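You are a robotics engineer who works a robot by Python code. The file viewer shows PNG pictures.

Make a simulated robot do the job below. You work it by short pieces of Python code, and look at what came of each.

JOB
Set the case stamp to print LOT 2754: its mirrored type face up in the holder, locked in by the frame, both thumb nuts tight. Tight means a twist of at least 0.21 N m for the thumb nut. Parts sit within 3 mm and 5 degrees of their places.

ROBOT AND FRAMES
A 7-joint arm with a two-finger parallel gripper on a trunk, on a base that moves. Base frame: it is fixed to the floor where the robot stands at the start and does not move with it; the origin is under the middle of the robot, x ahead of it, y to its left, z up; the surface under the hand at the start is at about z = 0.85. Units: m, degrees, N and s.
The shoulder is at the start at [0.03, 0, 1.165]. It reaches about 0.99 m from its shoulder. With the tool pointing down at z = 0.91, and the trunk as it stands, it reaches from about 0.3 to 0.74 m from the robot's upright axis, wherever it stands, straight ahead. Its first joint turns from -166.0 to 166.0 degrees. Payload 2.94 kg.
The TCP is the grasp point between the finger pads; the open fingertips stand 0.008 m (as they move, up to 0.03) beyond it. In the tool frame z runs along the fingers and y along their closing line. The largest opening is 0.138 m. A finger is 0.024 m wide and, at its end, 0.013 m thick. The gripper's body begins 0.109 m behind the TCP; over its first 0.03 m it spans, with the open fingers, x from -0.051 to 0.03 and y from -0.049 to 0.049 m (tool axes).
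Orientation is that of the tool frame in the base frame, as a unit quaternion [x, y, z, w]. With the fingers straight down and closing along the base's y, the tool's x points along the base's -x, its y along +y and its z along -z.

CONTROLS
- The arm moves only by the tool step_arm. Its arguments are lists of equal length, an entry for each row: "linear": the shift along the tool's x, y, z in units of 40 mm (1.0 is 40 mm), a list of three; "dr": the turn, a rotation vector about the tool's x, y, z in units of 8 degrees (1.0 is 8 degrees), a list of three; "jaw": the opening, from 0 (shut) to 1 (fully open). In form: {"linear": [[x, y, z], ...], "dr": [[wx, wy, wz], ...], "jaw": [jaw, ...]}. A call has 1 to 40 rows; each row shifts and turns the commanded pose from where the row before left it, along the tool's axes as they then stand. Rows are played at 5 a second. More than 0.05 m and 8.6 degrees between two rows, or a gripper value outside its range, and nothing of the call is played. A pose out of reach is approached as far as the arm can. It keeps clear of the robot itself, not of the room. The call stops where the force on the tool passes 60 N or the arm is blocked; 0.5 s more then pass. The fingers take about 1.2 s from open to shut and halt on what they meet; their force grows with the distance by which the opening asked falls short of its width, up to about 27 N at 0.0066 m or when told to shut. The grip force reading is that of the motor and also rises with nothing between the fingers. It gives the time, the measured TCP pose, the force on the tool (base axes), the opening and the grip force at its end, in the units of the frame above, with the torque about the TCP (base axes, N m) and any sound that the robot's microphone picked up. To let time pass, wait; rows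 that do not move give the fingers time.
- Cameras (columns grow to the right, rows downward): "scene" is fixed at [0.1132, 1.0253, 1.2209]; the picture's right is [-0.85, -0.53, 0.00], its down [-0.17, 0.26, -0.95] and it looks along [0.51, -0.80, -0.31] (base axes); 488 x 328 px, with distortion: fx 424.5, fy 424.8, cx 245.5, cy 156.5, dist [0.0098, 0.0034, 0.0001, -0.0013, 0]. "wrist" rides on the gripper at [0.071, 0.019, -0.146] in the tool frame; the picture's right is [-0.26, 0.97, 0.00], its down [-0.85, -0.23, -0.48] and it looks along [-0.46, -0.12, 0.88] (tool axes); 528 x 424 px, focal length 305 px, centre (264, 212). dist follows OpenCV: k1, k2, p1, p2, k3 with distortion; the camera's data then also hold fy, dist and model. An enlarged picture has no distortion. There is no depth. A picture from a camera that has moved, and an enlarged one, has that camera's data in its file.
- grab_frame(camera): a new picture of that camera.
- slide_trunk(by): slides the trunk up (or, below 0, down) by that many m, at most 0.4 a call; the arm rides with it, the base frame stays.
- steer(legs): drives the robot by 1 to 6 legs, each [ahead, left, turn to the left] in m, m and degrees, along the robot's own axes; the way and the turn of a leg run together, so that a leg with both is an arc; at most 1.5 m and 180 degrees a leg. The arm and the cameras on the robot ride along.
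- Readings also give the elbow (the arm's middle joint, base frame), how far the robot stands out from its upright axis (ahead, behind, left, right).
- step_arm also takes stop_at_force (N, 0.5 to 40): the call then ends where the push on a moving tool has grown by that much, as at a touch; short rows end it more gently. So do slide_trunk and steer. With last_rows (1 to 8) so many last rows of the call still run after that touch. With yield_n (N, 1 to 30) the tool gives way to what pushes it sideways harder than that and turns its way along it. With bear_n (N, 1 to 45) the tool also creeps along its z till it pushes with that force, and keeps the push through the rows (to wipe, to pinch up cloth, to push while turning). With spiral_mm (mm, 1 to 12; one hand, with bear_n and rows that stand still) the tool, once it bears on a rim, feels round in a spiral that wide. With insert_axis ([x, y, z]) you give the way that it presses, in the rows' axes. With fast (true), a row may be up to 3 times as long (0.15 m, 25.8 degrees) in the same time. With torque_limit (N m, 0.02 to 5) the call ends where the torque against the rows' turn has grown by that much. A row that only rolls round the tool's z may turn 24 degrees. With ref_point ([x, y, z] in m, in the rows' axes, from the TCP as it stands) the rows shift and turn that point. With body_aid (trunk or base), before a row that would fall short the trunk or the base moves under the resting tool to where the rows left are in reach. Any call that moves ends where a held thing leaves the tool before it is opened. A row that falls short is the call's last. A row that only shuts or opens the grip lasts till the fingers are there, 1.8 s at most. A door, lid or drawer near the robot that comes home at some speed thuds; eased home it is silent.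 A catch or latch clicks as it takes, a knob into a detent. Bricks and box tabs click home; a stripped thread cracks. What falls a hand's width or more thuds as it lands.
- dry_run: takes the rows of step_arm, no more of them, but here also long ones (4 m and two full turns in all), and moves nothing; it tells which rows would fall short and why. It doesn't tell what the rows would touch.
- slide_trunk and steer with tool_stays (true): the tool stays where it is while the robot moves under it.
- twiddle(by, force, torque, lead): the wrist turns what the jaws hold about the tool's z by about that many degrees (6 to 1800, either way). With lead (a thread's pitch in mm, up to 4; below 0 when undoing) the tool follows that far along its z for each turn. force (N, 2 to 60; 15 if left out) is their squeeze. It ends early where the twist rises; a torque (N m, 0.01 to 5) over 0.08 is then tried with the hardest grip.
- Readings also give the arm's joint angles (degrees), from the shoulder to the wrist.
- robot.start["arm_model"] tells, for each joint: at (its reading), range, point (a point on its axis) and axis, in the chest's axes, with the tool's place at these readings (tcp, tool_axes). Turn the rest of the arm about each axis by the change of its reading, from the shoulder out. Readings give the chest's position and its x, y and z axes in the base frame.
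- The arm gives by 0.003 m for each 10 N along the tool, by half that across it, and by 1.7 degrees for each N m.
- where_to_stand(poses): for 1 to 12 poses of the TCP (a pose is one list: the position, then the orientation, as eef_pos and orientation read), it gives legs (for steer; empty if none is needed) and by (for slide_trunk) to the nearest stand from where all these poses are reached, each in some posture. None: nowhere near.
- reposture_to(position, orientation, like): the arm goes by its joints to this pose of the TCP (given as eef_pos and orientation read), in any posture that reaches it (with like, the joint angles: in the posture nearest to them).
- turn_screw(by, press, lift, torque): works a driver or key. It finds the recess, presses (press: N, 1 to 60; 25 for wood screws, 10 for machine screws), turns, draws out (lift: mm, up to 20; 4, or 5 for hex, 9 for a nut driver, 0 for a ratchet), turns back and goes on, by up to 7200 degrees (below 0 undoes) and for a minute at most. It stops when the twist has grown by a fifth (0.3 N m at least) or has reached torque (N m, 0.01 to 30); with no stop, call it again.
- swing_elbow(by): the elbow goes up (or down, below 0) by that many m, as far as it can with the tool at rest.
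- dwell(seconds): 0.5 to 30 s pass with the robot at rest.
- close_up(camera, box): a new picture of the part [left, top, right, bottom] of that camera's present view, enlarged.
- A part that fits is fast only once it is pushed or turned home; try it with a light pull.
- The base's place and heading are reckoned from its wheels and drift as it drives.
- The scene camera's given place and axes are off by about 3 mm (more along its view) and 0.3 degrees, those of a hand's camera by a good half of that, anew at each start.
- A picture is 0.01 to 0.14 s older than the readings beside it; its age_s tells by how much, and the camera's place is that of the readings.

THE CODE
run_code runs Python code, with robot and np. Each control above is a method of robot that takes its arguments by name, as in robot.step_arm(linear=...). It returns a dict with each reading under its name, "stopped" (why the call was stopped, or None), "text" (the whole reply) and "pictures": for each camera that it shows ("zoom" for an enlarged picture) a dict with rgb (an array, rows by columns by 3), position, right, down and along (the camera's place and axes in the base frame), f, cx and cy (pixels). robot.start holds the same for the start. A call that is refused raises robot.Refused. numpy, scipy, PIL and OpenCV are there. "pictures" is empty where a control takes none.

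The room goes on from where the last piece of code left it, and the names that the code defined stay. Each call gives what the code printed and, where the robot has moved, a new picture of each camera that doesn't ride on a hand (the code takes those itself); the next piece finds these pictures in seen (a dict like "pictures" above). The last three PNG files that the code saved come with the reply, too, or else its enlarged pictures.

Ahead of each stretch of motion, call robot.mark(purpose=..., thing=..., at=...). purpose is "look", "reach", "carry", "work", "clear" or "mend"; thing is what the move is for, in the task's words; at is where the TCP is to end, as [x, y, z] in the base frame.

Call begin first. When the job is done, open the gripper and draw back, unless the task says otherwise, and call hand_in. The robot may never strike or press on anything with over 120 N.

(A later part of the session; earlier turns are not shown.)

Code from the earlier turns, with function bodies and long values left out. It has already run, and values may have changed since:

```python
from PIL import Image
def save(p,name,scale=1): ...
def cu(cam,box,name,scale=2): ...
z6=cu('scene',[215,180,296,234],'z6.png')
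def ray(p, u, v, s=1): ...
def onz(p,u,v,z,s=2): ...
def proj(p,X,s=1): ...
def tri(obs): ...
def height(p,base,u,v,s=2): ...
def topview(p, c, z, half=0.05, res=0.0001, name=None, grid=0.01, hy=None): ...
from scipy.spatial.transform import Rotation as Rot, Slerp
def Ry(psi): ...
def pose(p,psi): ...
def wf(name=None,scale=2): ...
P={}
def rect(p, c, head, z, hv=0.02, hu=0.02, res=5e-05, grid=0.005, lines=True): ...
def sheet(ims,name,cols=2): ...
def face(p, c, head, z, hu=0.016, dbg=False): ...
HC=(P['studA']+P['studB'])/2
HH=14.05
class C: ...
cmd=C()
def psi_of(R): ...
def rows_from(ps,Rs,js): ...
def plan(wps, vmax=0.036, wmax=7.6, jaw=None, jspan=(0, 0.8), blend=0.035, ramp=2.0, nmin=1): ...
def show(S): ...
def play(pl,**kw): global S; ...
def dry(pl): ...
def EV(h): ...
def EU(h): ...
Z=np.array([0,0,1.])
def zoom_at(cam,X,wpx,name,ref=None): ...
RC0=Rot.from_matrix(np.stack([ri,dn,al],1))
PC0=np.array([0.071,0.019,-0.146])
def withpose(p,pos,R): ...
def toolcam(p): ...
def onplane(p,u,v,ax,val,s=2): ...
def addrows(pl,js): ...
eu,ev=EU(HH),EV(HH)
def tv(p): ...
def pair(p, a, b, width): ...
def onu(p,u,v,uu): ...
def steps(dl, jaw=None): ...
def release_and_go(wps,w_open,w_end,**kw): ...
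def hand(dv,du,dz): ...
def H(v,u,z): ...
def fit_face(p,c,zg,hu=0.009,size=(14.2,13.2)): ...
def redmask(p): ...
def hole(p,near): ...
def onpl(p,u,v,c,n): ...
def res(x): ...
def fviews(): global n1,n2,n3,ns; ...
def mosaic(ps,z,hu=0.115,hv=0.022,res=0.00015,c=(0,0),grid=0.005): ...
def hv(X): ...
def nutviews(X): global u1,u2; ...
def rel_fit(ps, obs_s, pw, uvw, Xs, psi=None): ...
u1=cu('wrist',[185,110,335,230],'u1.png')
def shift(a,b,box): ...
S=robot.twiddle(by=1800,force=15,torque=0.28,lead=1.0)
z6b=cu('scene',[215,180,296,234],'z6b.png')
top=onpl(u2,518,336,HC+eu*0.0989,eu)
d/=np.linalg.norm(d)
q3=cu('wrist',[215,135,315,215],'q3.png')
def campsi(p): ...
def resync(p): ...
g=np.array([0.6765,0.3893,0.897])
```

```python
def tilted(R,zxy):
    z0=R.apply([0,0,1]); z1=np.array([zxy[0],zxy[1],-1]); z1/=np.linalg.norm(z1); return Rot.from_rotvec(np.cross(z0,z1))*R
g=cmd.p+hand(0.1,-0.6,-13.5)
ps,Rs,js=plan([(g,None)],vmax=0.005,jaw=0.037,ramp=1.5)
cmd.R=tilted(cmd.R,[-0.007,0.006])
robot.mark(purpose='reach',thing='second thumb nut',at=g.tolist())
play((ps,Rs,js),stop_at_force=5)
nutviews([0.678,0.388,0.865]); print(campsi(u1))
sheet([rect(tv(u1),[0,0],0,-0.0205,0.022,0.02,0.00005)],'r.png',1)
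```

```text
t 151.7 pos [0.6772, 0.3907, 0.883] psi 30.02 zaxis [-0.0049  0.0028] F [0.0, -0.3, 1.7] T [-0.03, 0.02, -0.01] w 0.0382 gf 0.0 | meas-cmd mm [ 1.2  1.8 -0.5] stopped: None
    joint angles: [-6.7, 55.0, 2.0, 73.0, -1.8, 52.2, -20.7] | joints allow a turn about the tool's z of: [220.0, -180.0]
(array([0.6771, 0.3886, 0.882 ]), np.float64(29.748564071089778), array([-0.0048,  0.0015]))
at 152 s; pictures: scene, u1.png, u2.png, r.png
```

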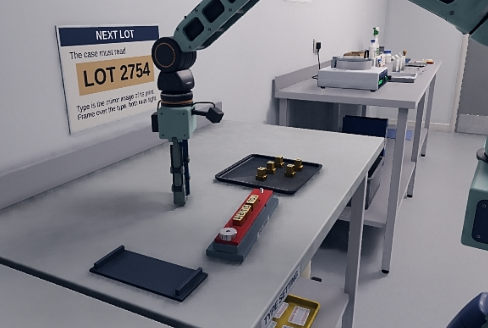

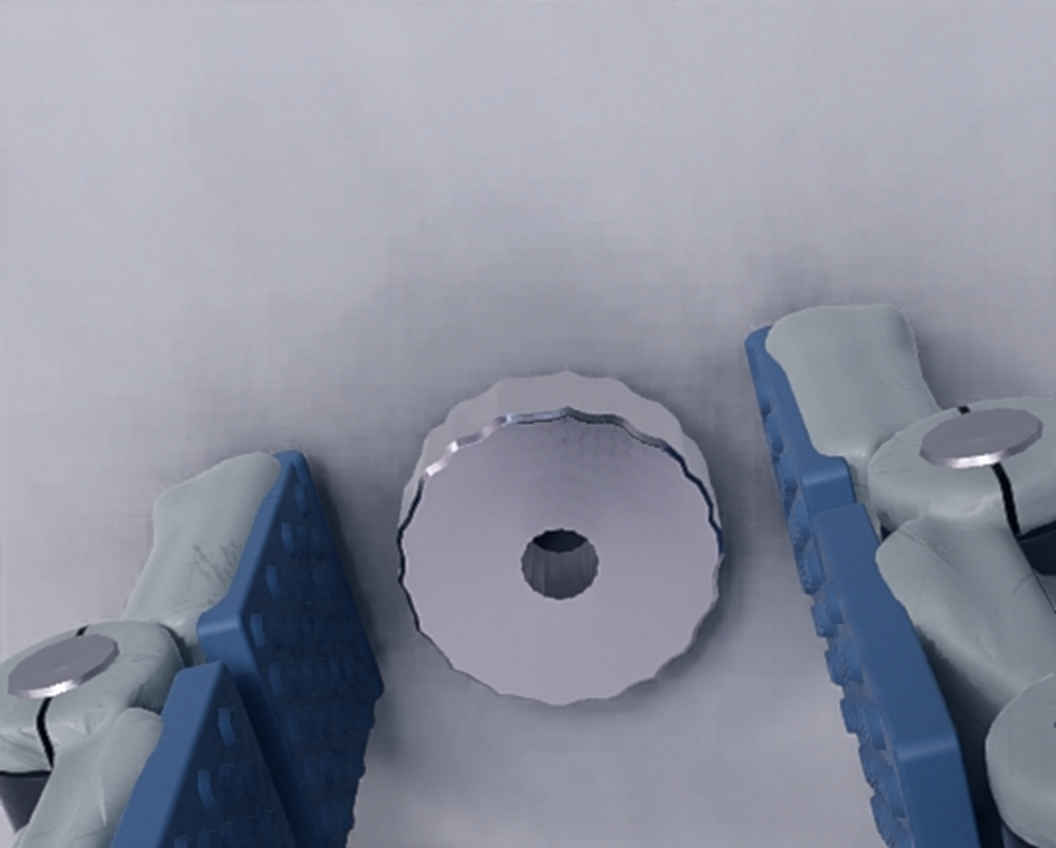

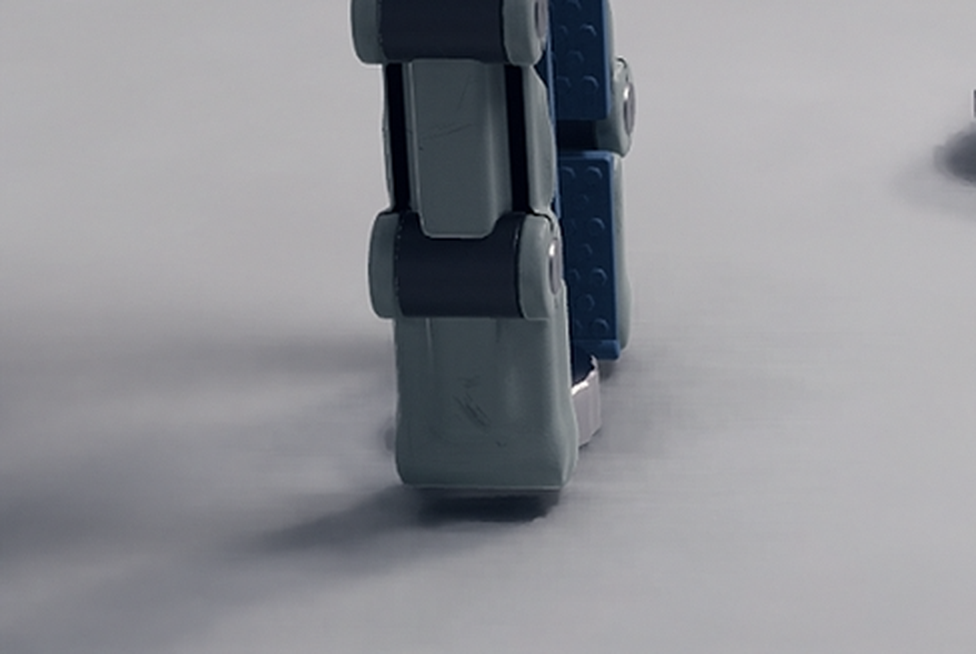

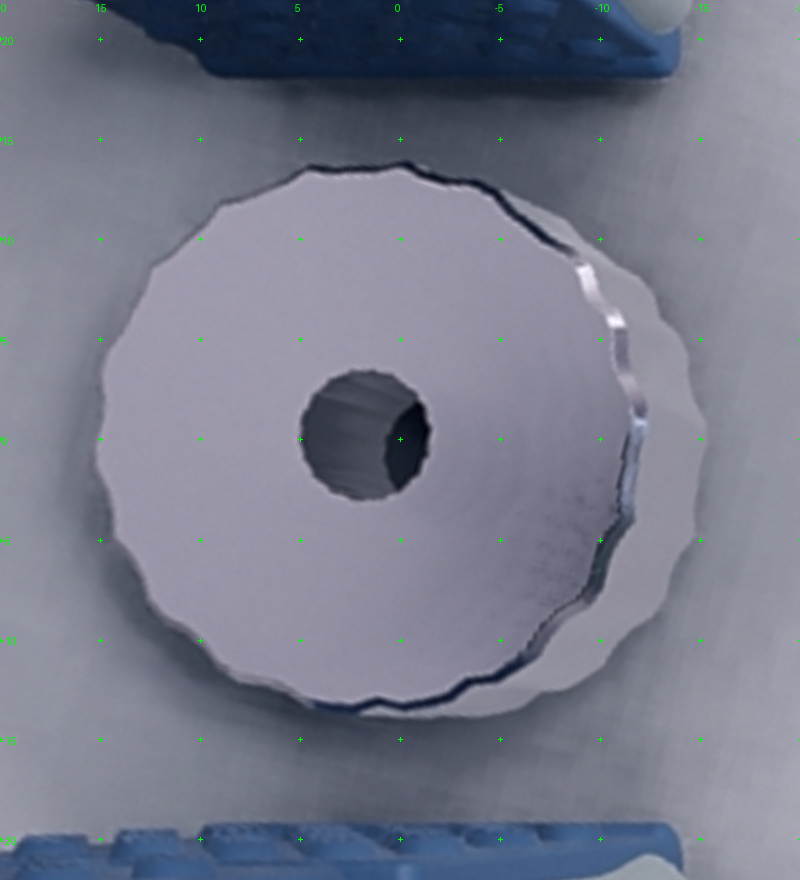

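```python
g=cmd.p+hand(0.1,1.0,-0.3)
robot.mark(purpose='reach',thing='second thumb nut',at=g.tolist())
play(([g,g,g],[cmd.R]*3,[0.036/0.138,0.032/0.138,0]))
u1=cu('wrist',[185,110,335,230],'u1.png'); held2=u1
if 0.024<S['grip_width']<0.030:
    sA=np.array([0.5146,0.3278,0.9275])
    robot.mark(purpose='carry',thing='second thumb nut',at=[sA[0],sA[1],0.918])
    play(plan([(cmd.p+Z*0.058,None),(sA+Z*0.018,104),(sA,104)],blend=0.025,vmax=0.026,ramp=3))
    nutviews(np.r_[P['studA'][:2],0.89]); print(campsi(u1))
    u3=cu('wrist',[185,170,335,290],None or 'u3.png')
    sheet([mosaic([u1,u3],-0.0205,hu=0.05,hv=0.025,res=0.00008,c=(0,0.015)),mosaic([u1,u3],-0.0435,hu=0.05,hv=0.025,res=0.00008,c=(0,0.015))],'r.png',1)
    save(u1,'u1.png',2);save(u2,'u2.png',2)
```

```text
t 152.8 pos [0.678, 0.3895, 0.882] psi 30.02 zaxis [-0.0049  0.0028] F [0.3, -0.1, 0.8] T [0.0, 0.01, -0.01] w 0.0281 gf 26.5 | meas-cmd mm [ 1.1  0.2 -1.2] stopped: None
    mean force: [-0.23, 0.02, 0.15] | joint angles: [-6.6, 55.3, 2.0, 72.5, -1.8, 52.4, -20.8] | joints allow a turn about the tool's z of: [220.0, -180.0]
t 156.3 pos [0.5129, 0.328, 0.9275] psi 104.06 zaxis [-0.0016  0.0012] F [-0.1, -0.2, -1.0] T [-0.05, 0.0, 0.0] w 0.0281 gf 27.0 | meas-cmd mm [-1.7  0.2  0. ] stopped: None
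    joint angles: [13.4, 31.0, 19.7, 114.2, -16.3, 37.5, -86.8] | joints allow a turn about the tool's z of: [320.0, -120.0]
(array([0.5126, 0.327 , 0.9265]), np.float64(103.8201425444786), array([-0.0001,  0.003 ]))
at 156 s; pictures: scene, r.png, u1.png, u2.png
```

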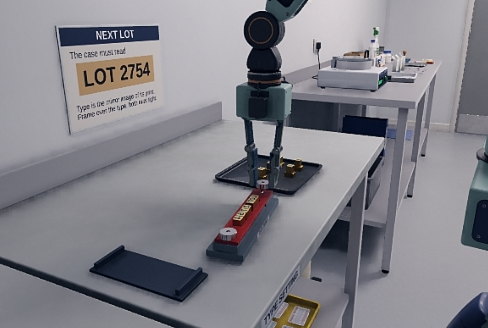

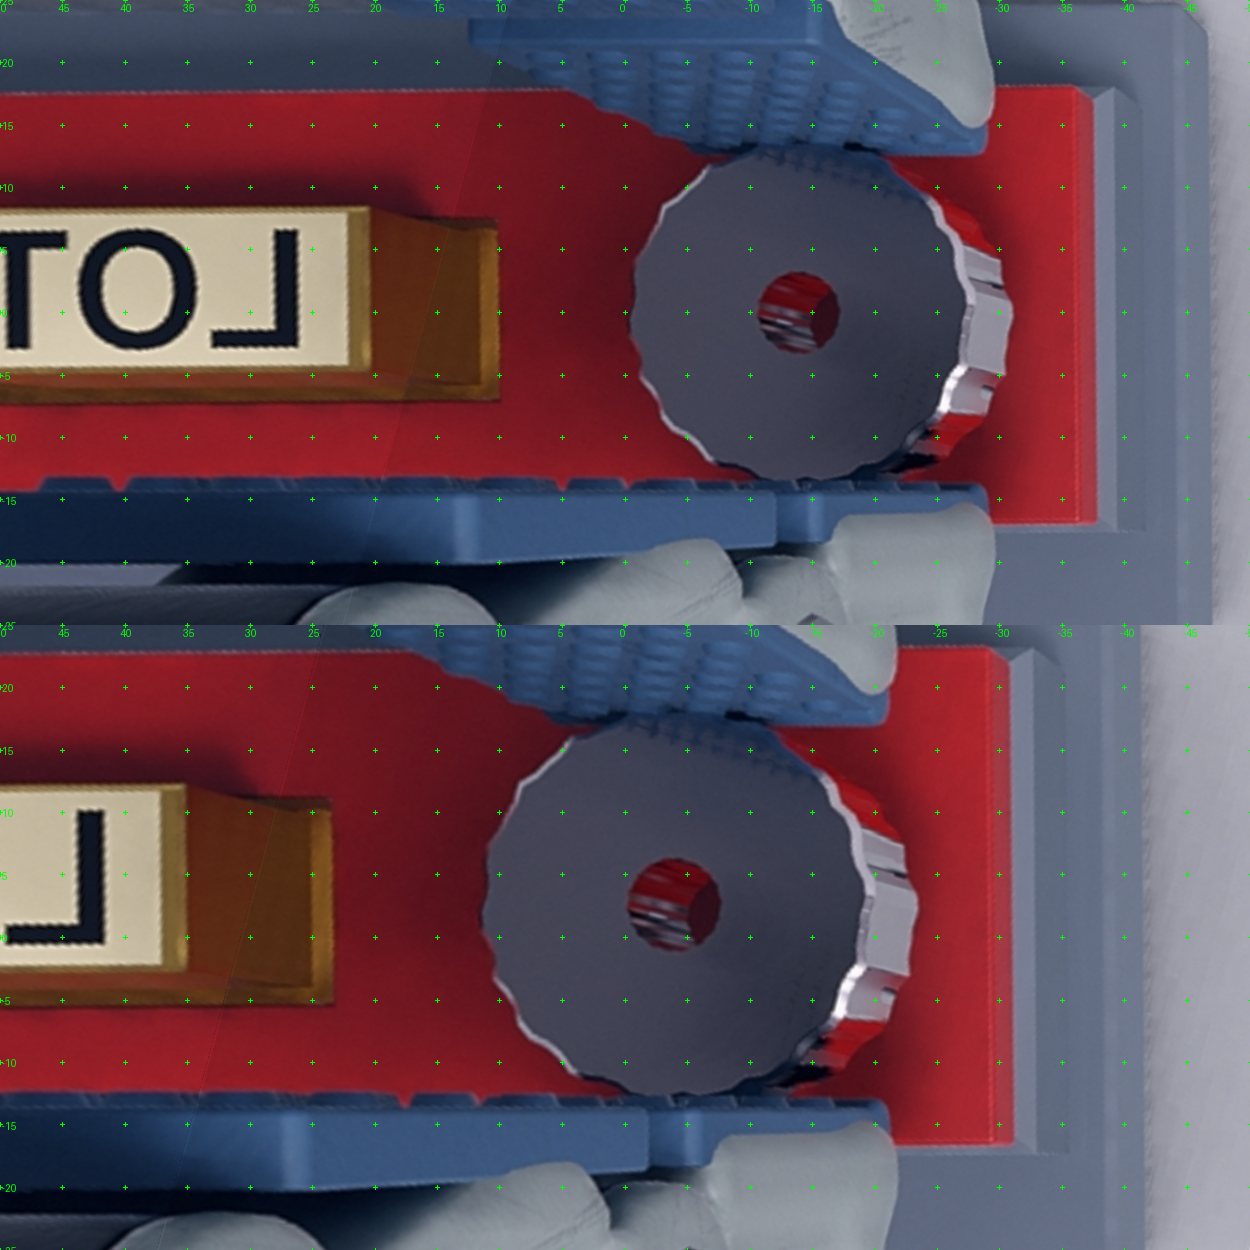

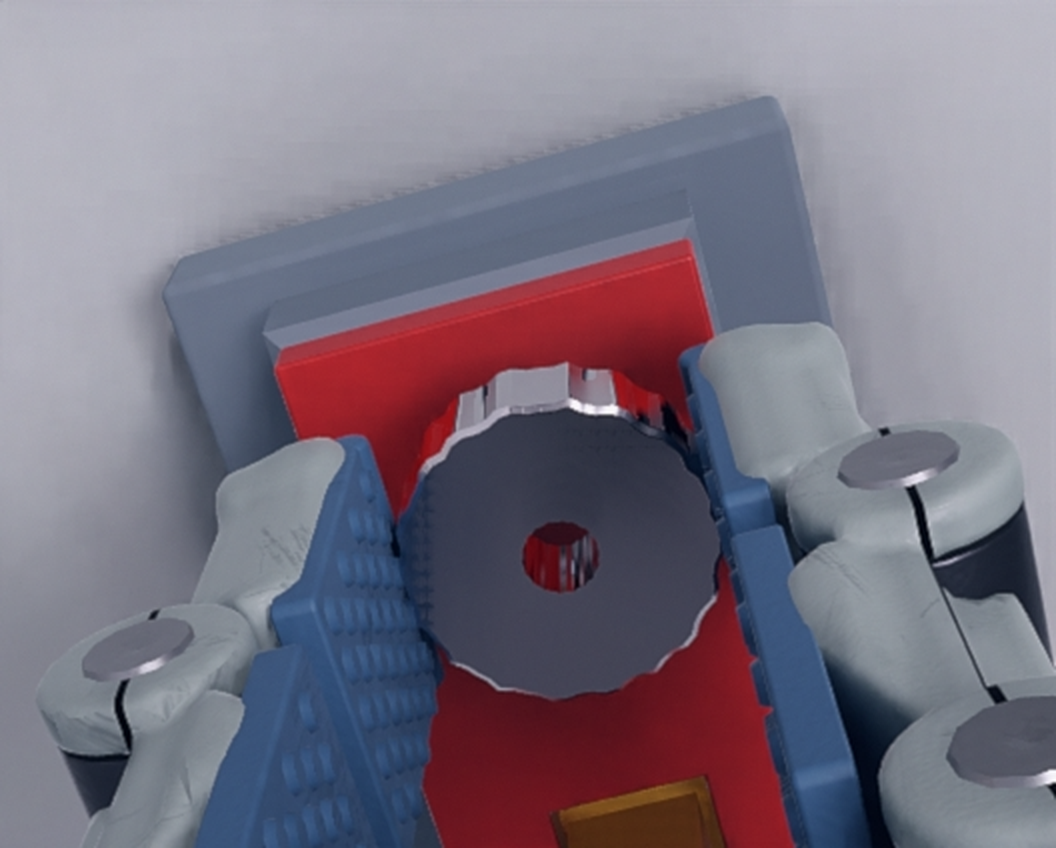

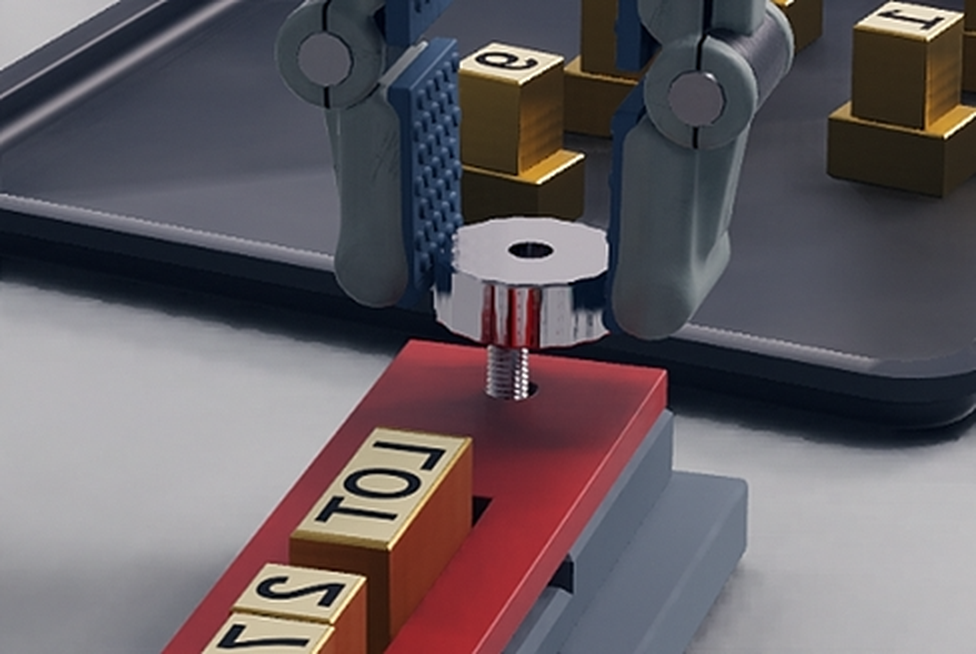

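```python
robot.mark(purpose='carry',thing='second thumb nut',at=(cmd.p+ev*0.0035-eu*0.0006-Z*0.0105).tolist())
play(steps([(1.1,-0.2,-0.9),(1.4,-0.2,-1.4),(0.8,-0.2,-1.2),(0,0,-0.6)]),stop_at_force=4)
nutviews(np.r_[P['studA'][:2],0.89]); u3=cu('wrist',[185,170,335,290],'u3.png')
sheet([mosaic([u1,u3],-0.029,hu=0.05,hv=0.025,res=0.00008,c=(0,0.015)),mosaic([u1,u3],-0.040,hu=0.05,hv=0.025,res=0.00008,c=(0,0.015))],'r.png',1)
save(u1,'u1.png',2);save(u2,'u2.png',2)
```

```text
t 157.4 pos [0.5176, 0.3285, 0.9234] psi 103.97 zaxis [-0.0016  0.0012] F [-0.2, 0.0, -0.3] T [0.02, -0.02, -0.01] w 0.0281 gf 26.9 | meas-cmd mm [-0.3  0.5  0. ] stopped: None
    joint angles: [13.1, 32.0, 19.5, 113.3, -16.6, 37.5, -86.5] | joints allow a turn about the tool's z of: [320.0, -120.0]
at 157 s; pictures: scene, r.png, u1.png, u2.png
```

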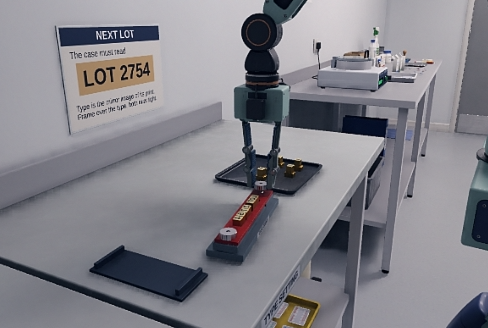

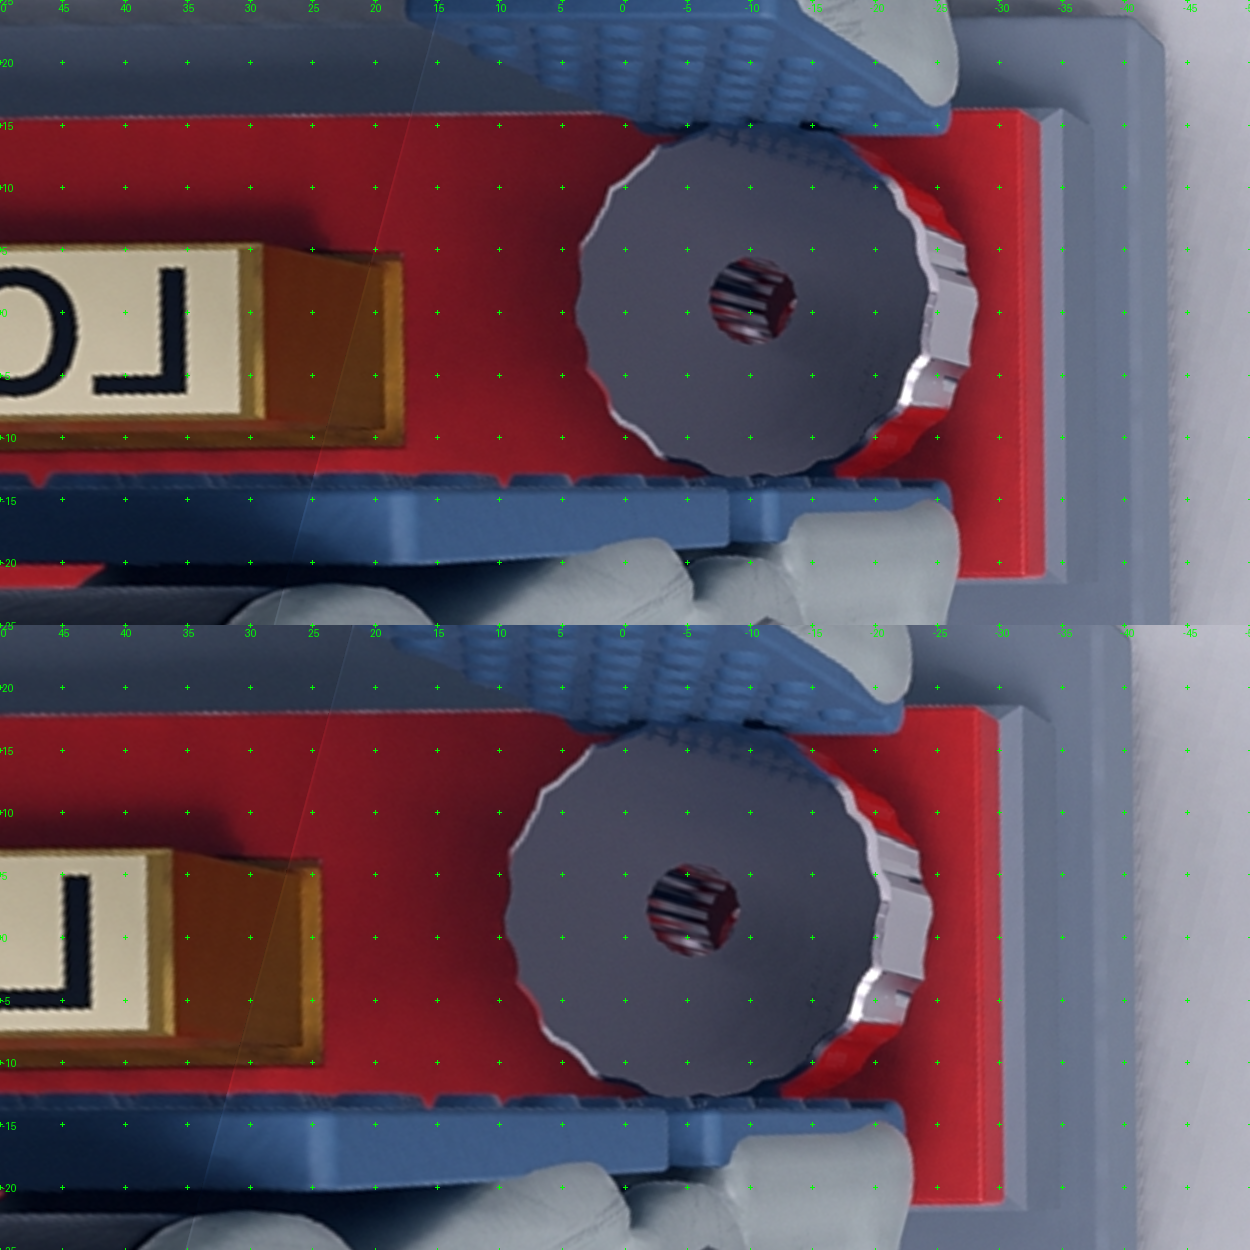

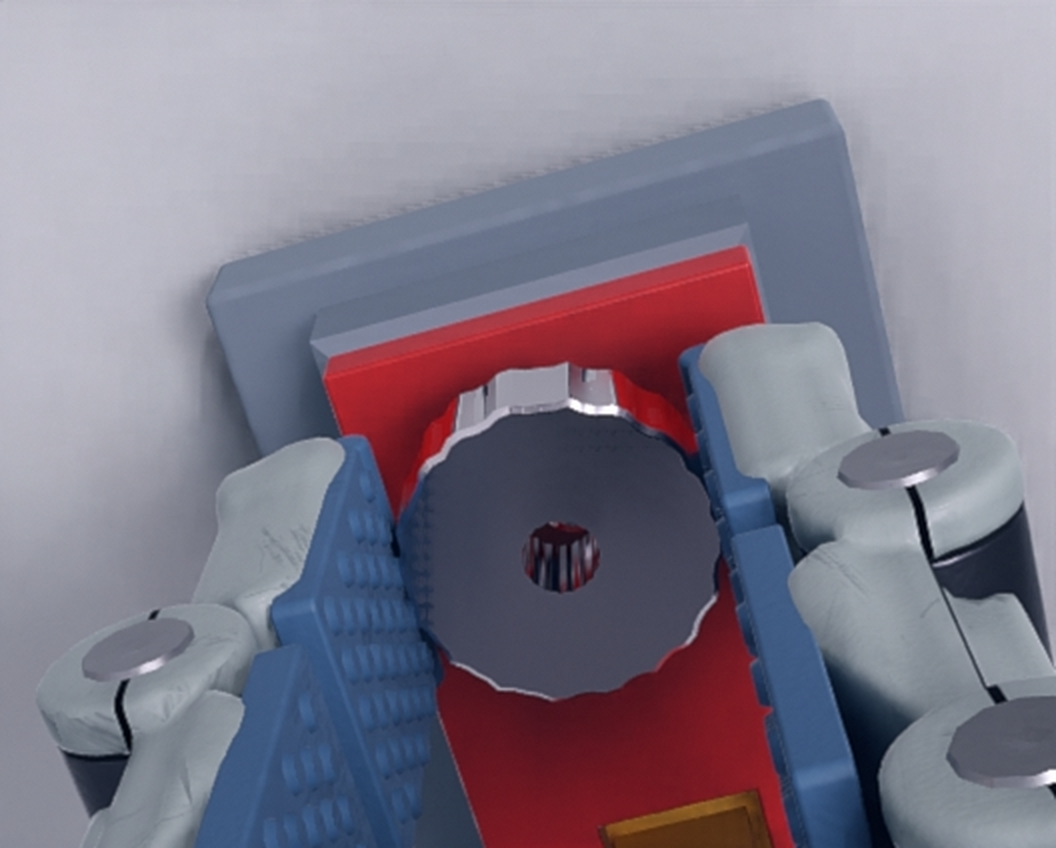

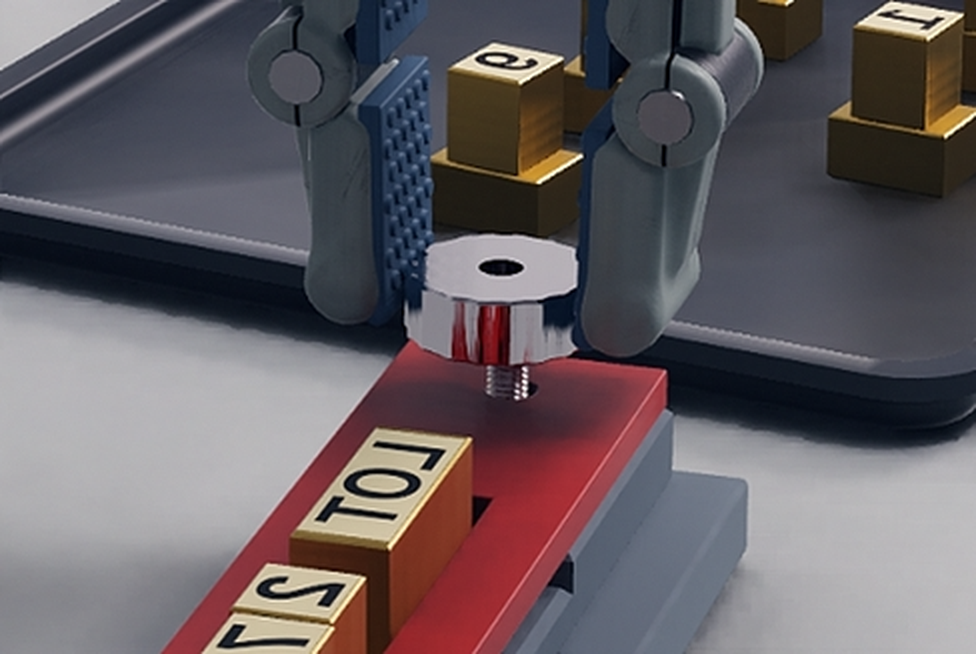

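```python
print(hv(onpl(u2,501,267,HC+eu*-0.0982,eu)))
robot.mark(purpose='carry',thing='second thumb nut',at=(cmd.p-ev*0.0011-Z*0.0075).tolist())
pre=cmd.p.copy()
play(steps([(-0.5,0.15,-0.5),(-0.5,0.15,-0.7),(-0.15,0,-0.7)]+[(0,0,-0.7)]*9+[(0,0,-0.4),(0,0,0),(0,0,0)]),stop_at_force=4)
nutviews(np.r_[P['studA'][:2],0.89])
```

```text
[  0.45 -98.2  901.05]
t 159.5 pos [0.516, 0.329, 0.9184] psi 103.97 zaxis [-0.0028 -0.0003] F [0.5, -0.3, -0.7] T [0.01, -0.01, -0.02] w 0.0281 gf 27.1 | meas-cmd mm [-0.8  1.   3.6] stopped: stopped in row 8: the force on the tool changed by as much as was asked; the commanded pose now lies on the row's line, as far along as the tool got
    joint angles: [12.8, 32.4, 19.2, 113.6, -16.9, 36.7, -86.2] | joints allow a turn about the tool's z of: [320.0, -120.0] | stopped in row 8: the force on the tool changed by as much as was asked; the commanded pose now lies on the row's line, as far along as the tool got
at 159 s; pictures: scene, u1.png, u2.png
```

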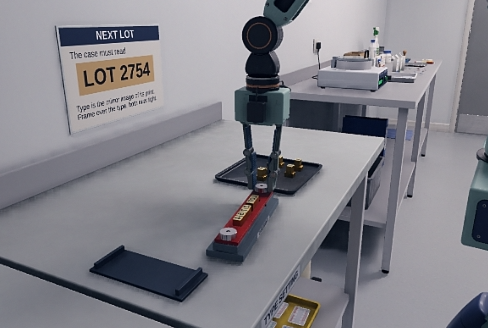

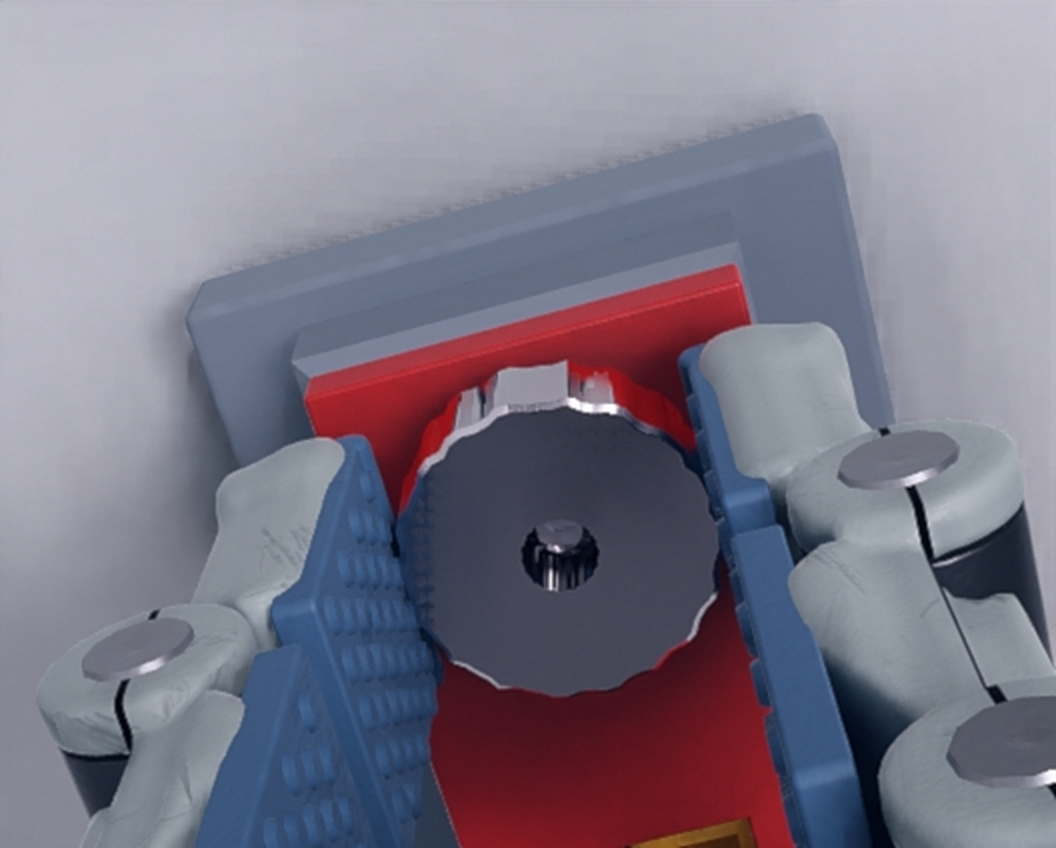

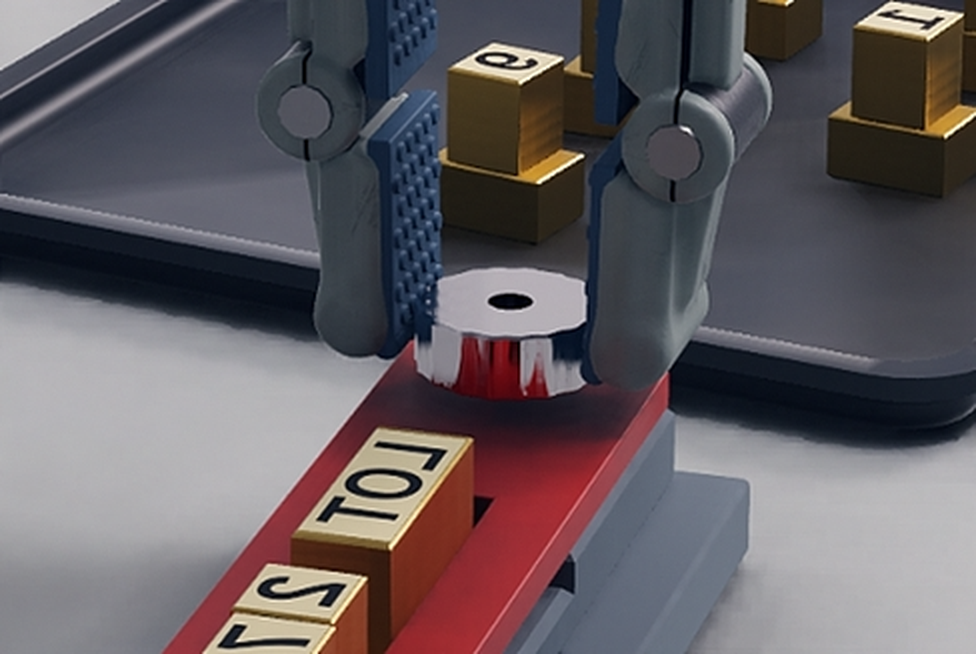

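```python
top=hv(onpl(u2,510,301,HC+eu*-0.0977,eu)); print(top)
cmd.p=pre+ev*-0.00115+eu*0.0003-Z*0.0048
robot.mark(purpose='work',thing='second thumb nut',at=[0.516,0.329,0.914])
play(steps([(0,0,-0.5),(0,0,-0.4),(0,0,0),(0,0,0)]))
if S['mean force'][2]>1.2 and top[2]<897:
    S=robot.twiddle(by=1800,force=15,torque=0.28,lead=1.0); print(S['text'])
nutviews(np.r_[P['studA'][:2],0.89])
ns=zoom_at('scene',H(0,10,0.885),120,'ns.png')
```

```text
[ -1.13 -97.7  896.09]
t 160.3 pos [0.516, 0.329, 0.9184] psi 103.97 zaxis [-0.0028 -0.0003] F [-0.1, -1.0, 0.6] T [-0.06, 0.02, -0.01] w 0.0281 gf 26.7 | meas-cmd mm [-0.8  1.   0.7] stopped: None
    mean force: [-0.16, -1.86, -0.54] | joint angles: [12.8, 32.4, 19.2, 113.6, -16.9, 36.7, -86.2] | joints allow a turn about the tool's z of: [320.0, -120.0]
at 160 s; pictures: scene, u1.png, u2.png, ns.png
```

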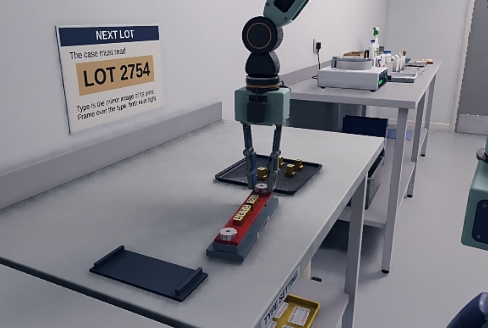

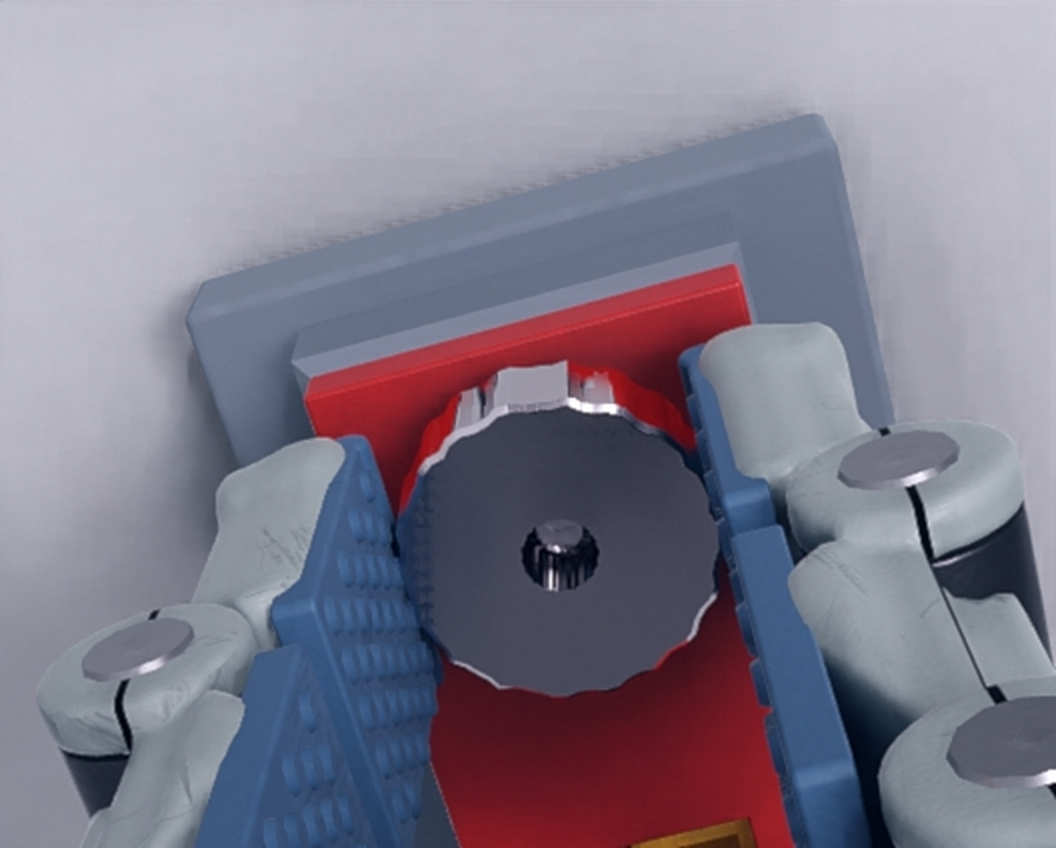

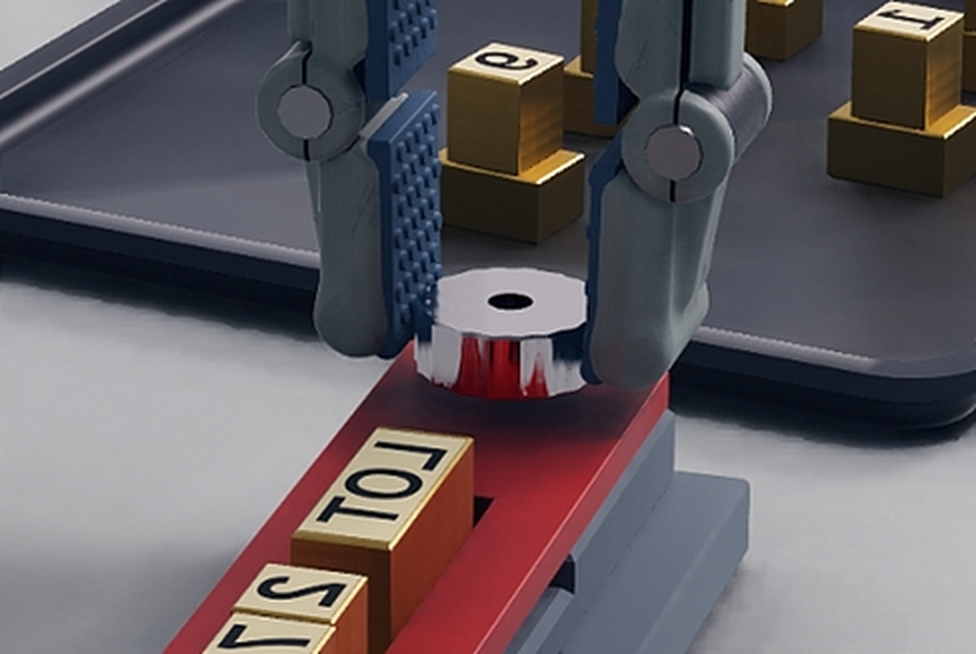

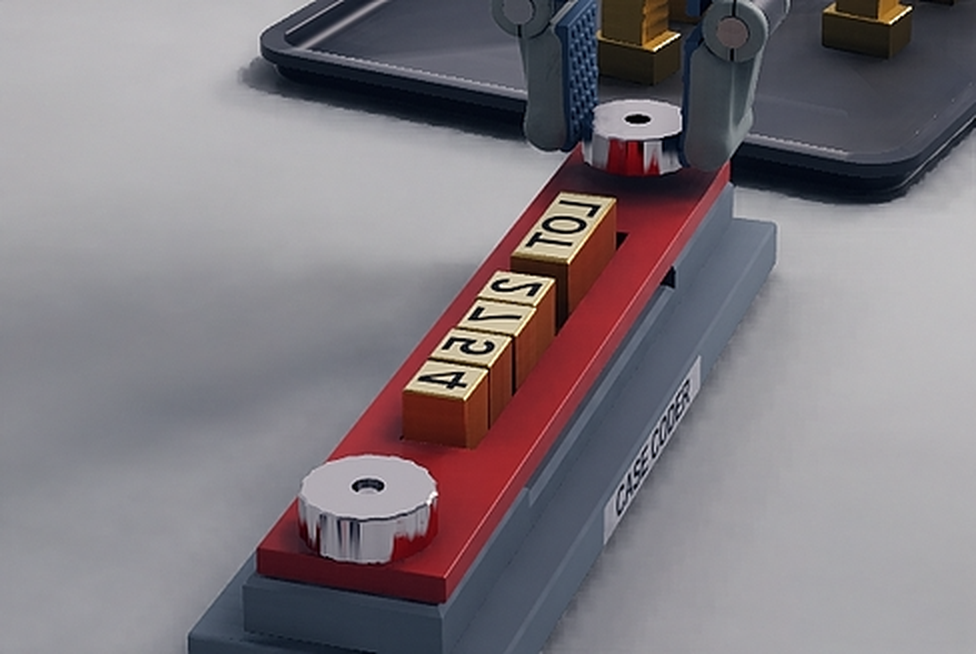

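```python
robot.mark(purpose='work',thing='second thumb nut',at=[0.516,0.329,0.914])
play(steps([(0,-0.15,-0.4),(0,-0.1,-0.4),(0,0,0),(0,0,0)]))
if S['mean force'][2]>0.8:
    S=robot.twiddle(by=1800,force=15,torque=0.28,lead=1.0); print(S['text'])
nutviews(np.r_[P['studA'][:2],0.89])
ns=zoom_at('scene',H(0,10,0.885),120,'ns.png')
```

```text
t 161.2 pos [0.516, 0.3289, 0.9184] psi 103.97 zaxis [-0.0016  0.0012] F [-0.9, -1.3, 2.6] T [-0.02, 0.02, -0.02] w 0.0281 gf 26.6 | meas-cmd mm [-0.8  1.1  1.5] stopped: None
    mean force: [-0.44, -0.67, 2.7] | joint angles: [12.8, 32.4, 19.2, 113.6, -16.9, 36.7, -86.2] | joints allow a turn about the tool's z of: [320.0, -120.0]
t: 221.1
eef_pos: [0.516, 0.3289, 0.9153]
orientation: [0.358, 0.934, 0.002, -0.003]
ft_force: [0.1, -0.3, -0.1]
mean force: [0.29, 0.25, 0.15]
ft_torque: [-0.01, 0.0, 0.0]
grip_width: 0.0426
gripper_force: 0.0
joint angles: [-12.1, 32.0, -11.1, 113.5, 10.7, 35.7, 36.3]
elbow: [0.2896, 0.3423, 1.4528]
trunk travel left (down, up): [-0.385, 0.069]
robot x, y, heading: [0.0439, 0.2992, 0.4]
stands out: [0.529, 0.283, 0.284, 0.283]
chest position: [0.0416, 0.3001, 1.1646]
chest axes: [[1.0, 0.0069, 0.0], [-0.0069, 1.0, 0.0], [0.0, 0.0, 1.0]]
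fingers rolled: 1460.0
strokes: 11
stopped: the twist at the wrist rose to the torque asked for
at 221 s; pictures: scene, u1.png, u2.png, ns.png
```

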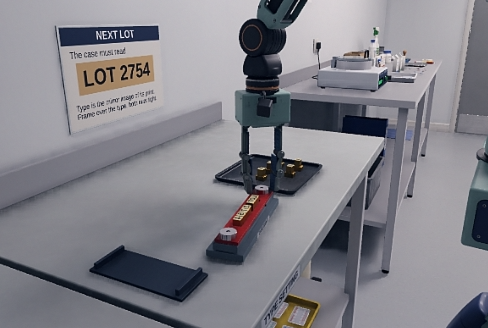

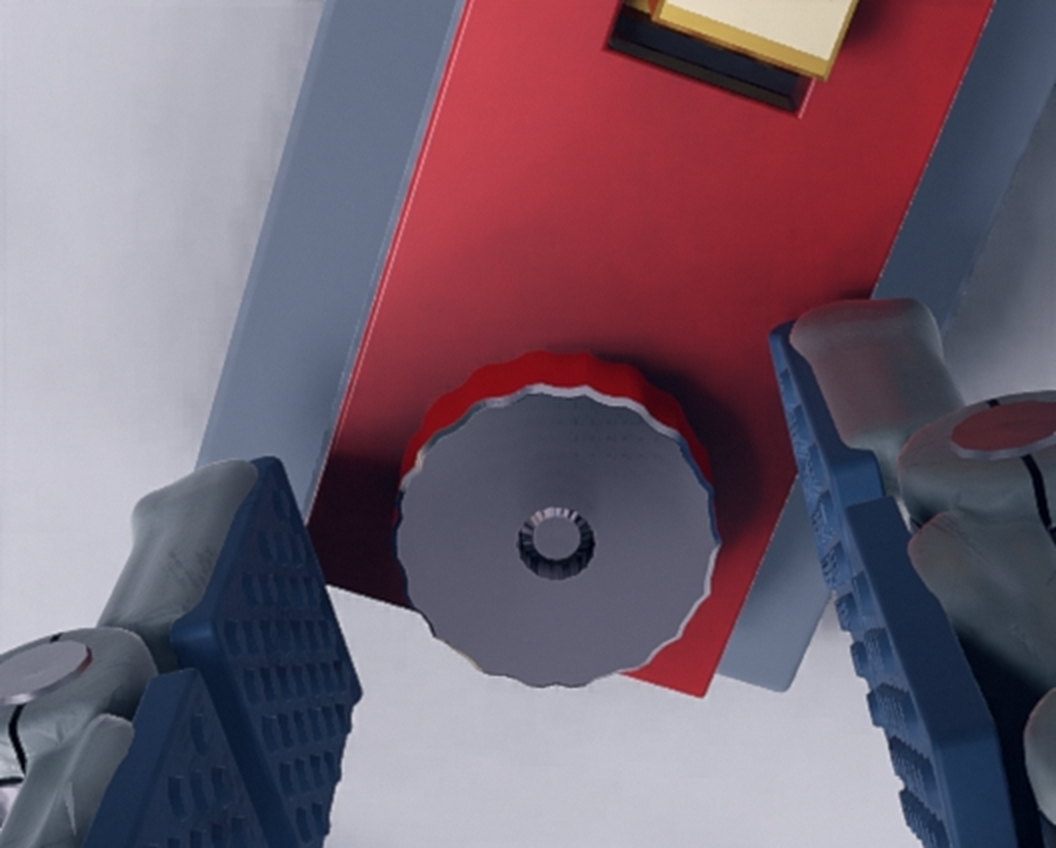

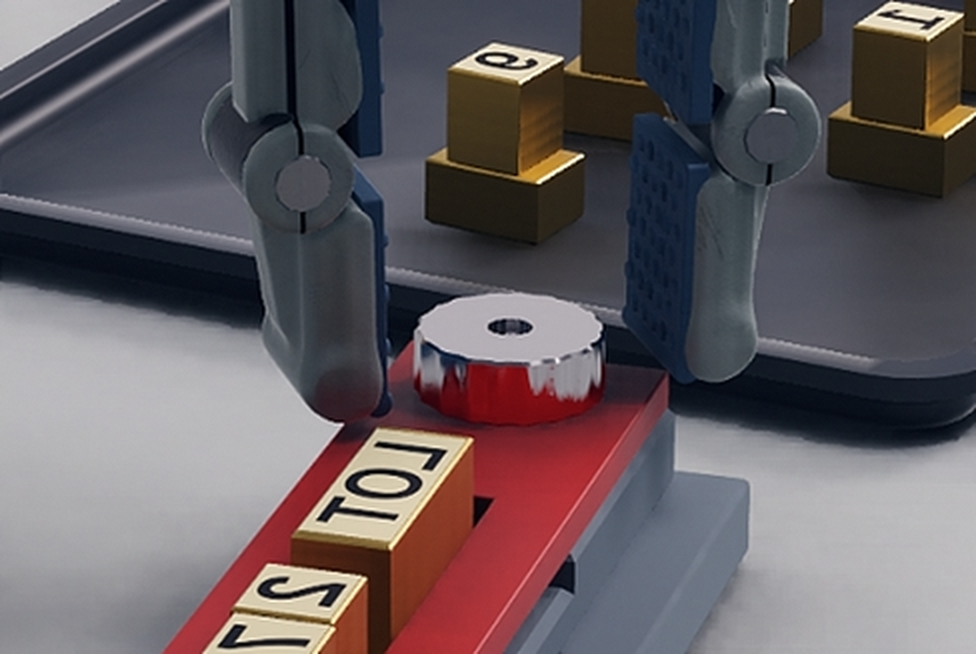

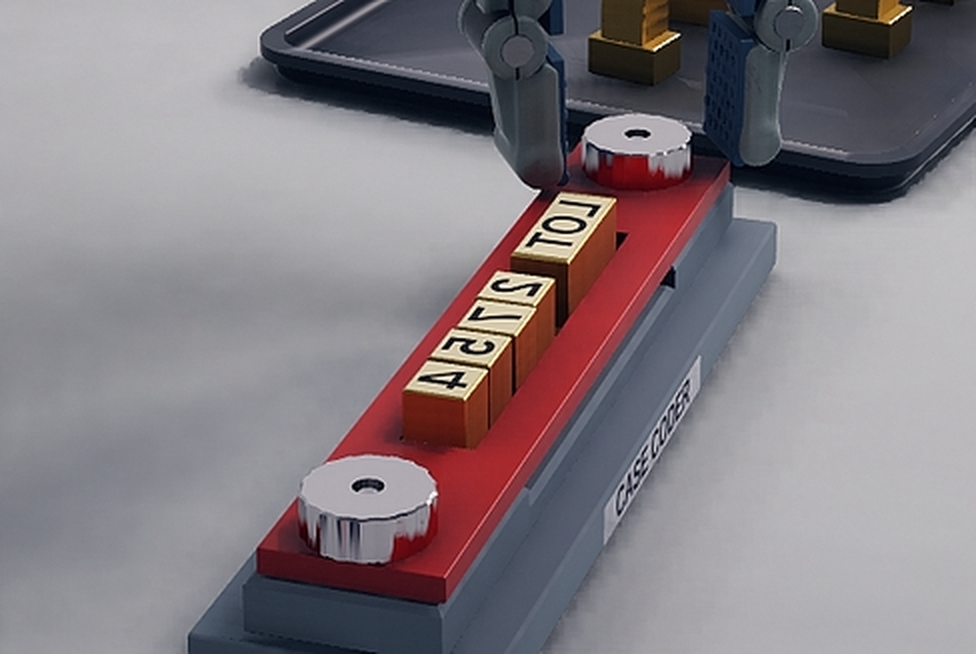

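```python
print('nut top',hv(onpl(u2,510,326,HC+eu*-0.0977,eu)))
resync(u1)
e=np.array([0.45,0.36,1.10])
robot.mark(purpose='clear',thing='case stamp',at=e.tolist())
play(plan([(cmd.p+Z*0.06,None),(e,None)],jaw=0.138,jspan=(0.35,1.0),blend=0.025,vmax=0.03,ramp=2.5))
wZ=wf()
zz=zoom_at('wrist',H(0,0,0.89),230,None,wZ)
I=rect(zz,HC,HH,0.893,0.04,0.13,0.0002,0)
sheet([I,I.transpose(Image.FLIP_LEFT_RIGHT)],'final.png',1)
ns=zoom_at('scene',H(0,10,0.885),120,'ns.png')
z3b=cu('scene',[235,142,316,196],'z3b.png')
```

```text
nut top [ -1.18 -97.7  892.14]
cam [0.5162 0.3283 0.9137] -42.23834546292603 [-0.0052  0.0056] meas [0.516, 0.3289, 0.9153] -41.94310136335867 [-0.0042  0.0059]
t 223.5 pos [0.4493, 0.3588, 1.1016] psi -41.94 zaxis [-0.006   0.0066] F [-0.1, -0.5, 0.2] T [0.03, 0.0, 0.01] w 0.1376 gf 0.0 | meas-cmd mm [-0.7 -1.2  1.6] stopped: None
    joint angles: [-20.4, 4.8, -13.0, 115.6, 1.7, 60.0, 48.9] | joints allow a turn about the tool's z of: [120.0, -220.0]
at 223 s; pictures: scene, final.png, ns.png, z3b.png
```

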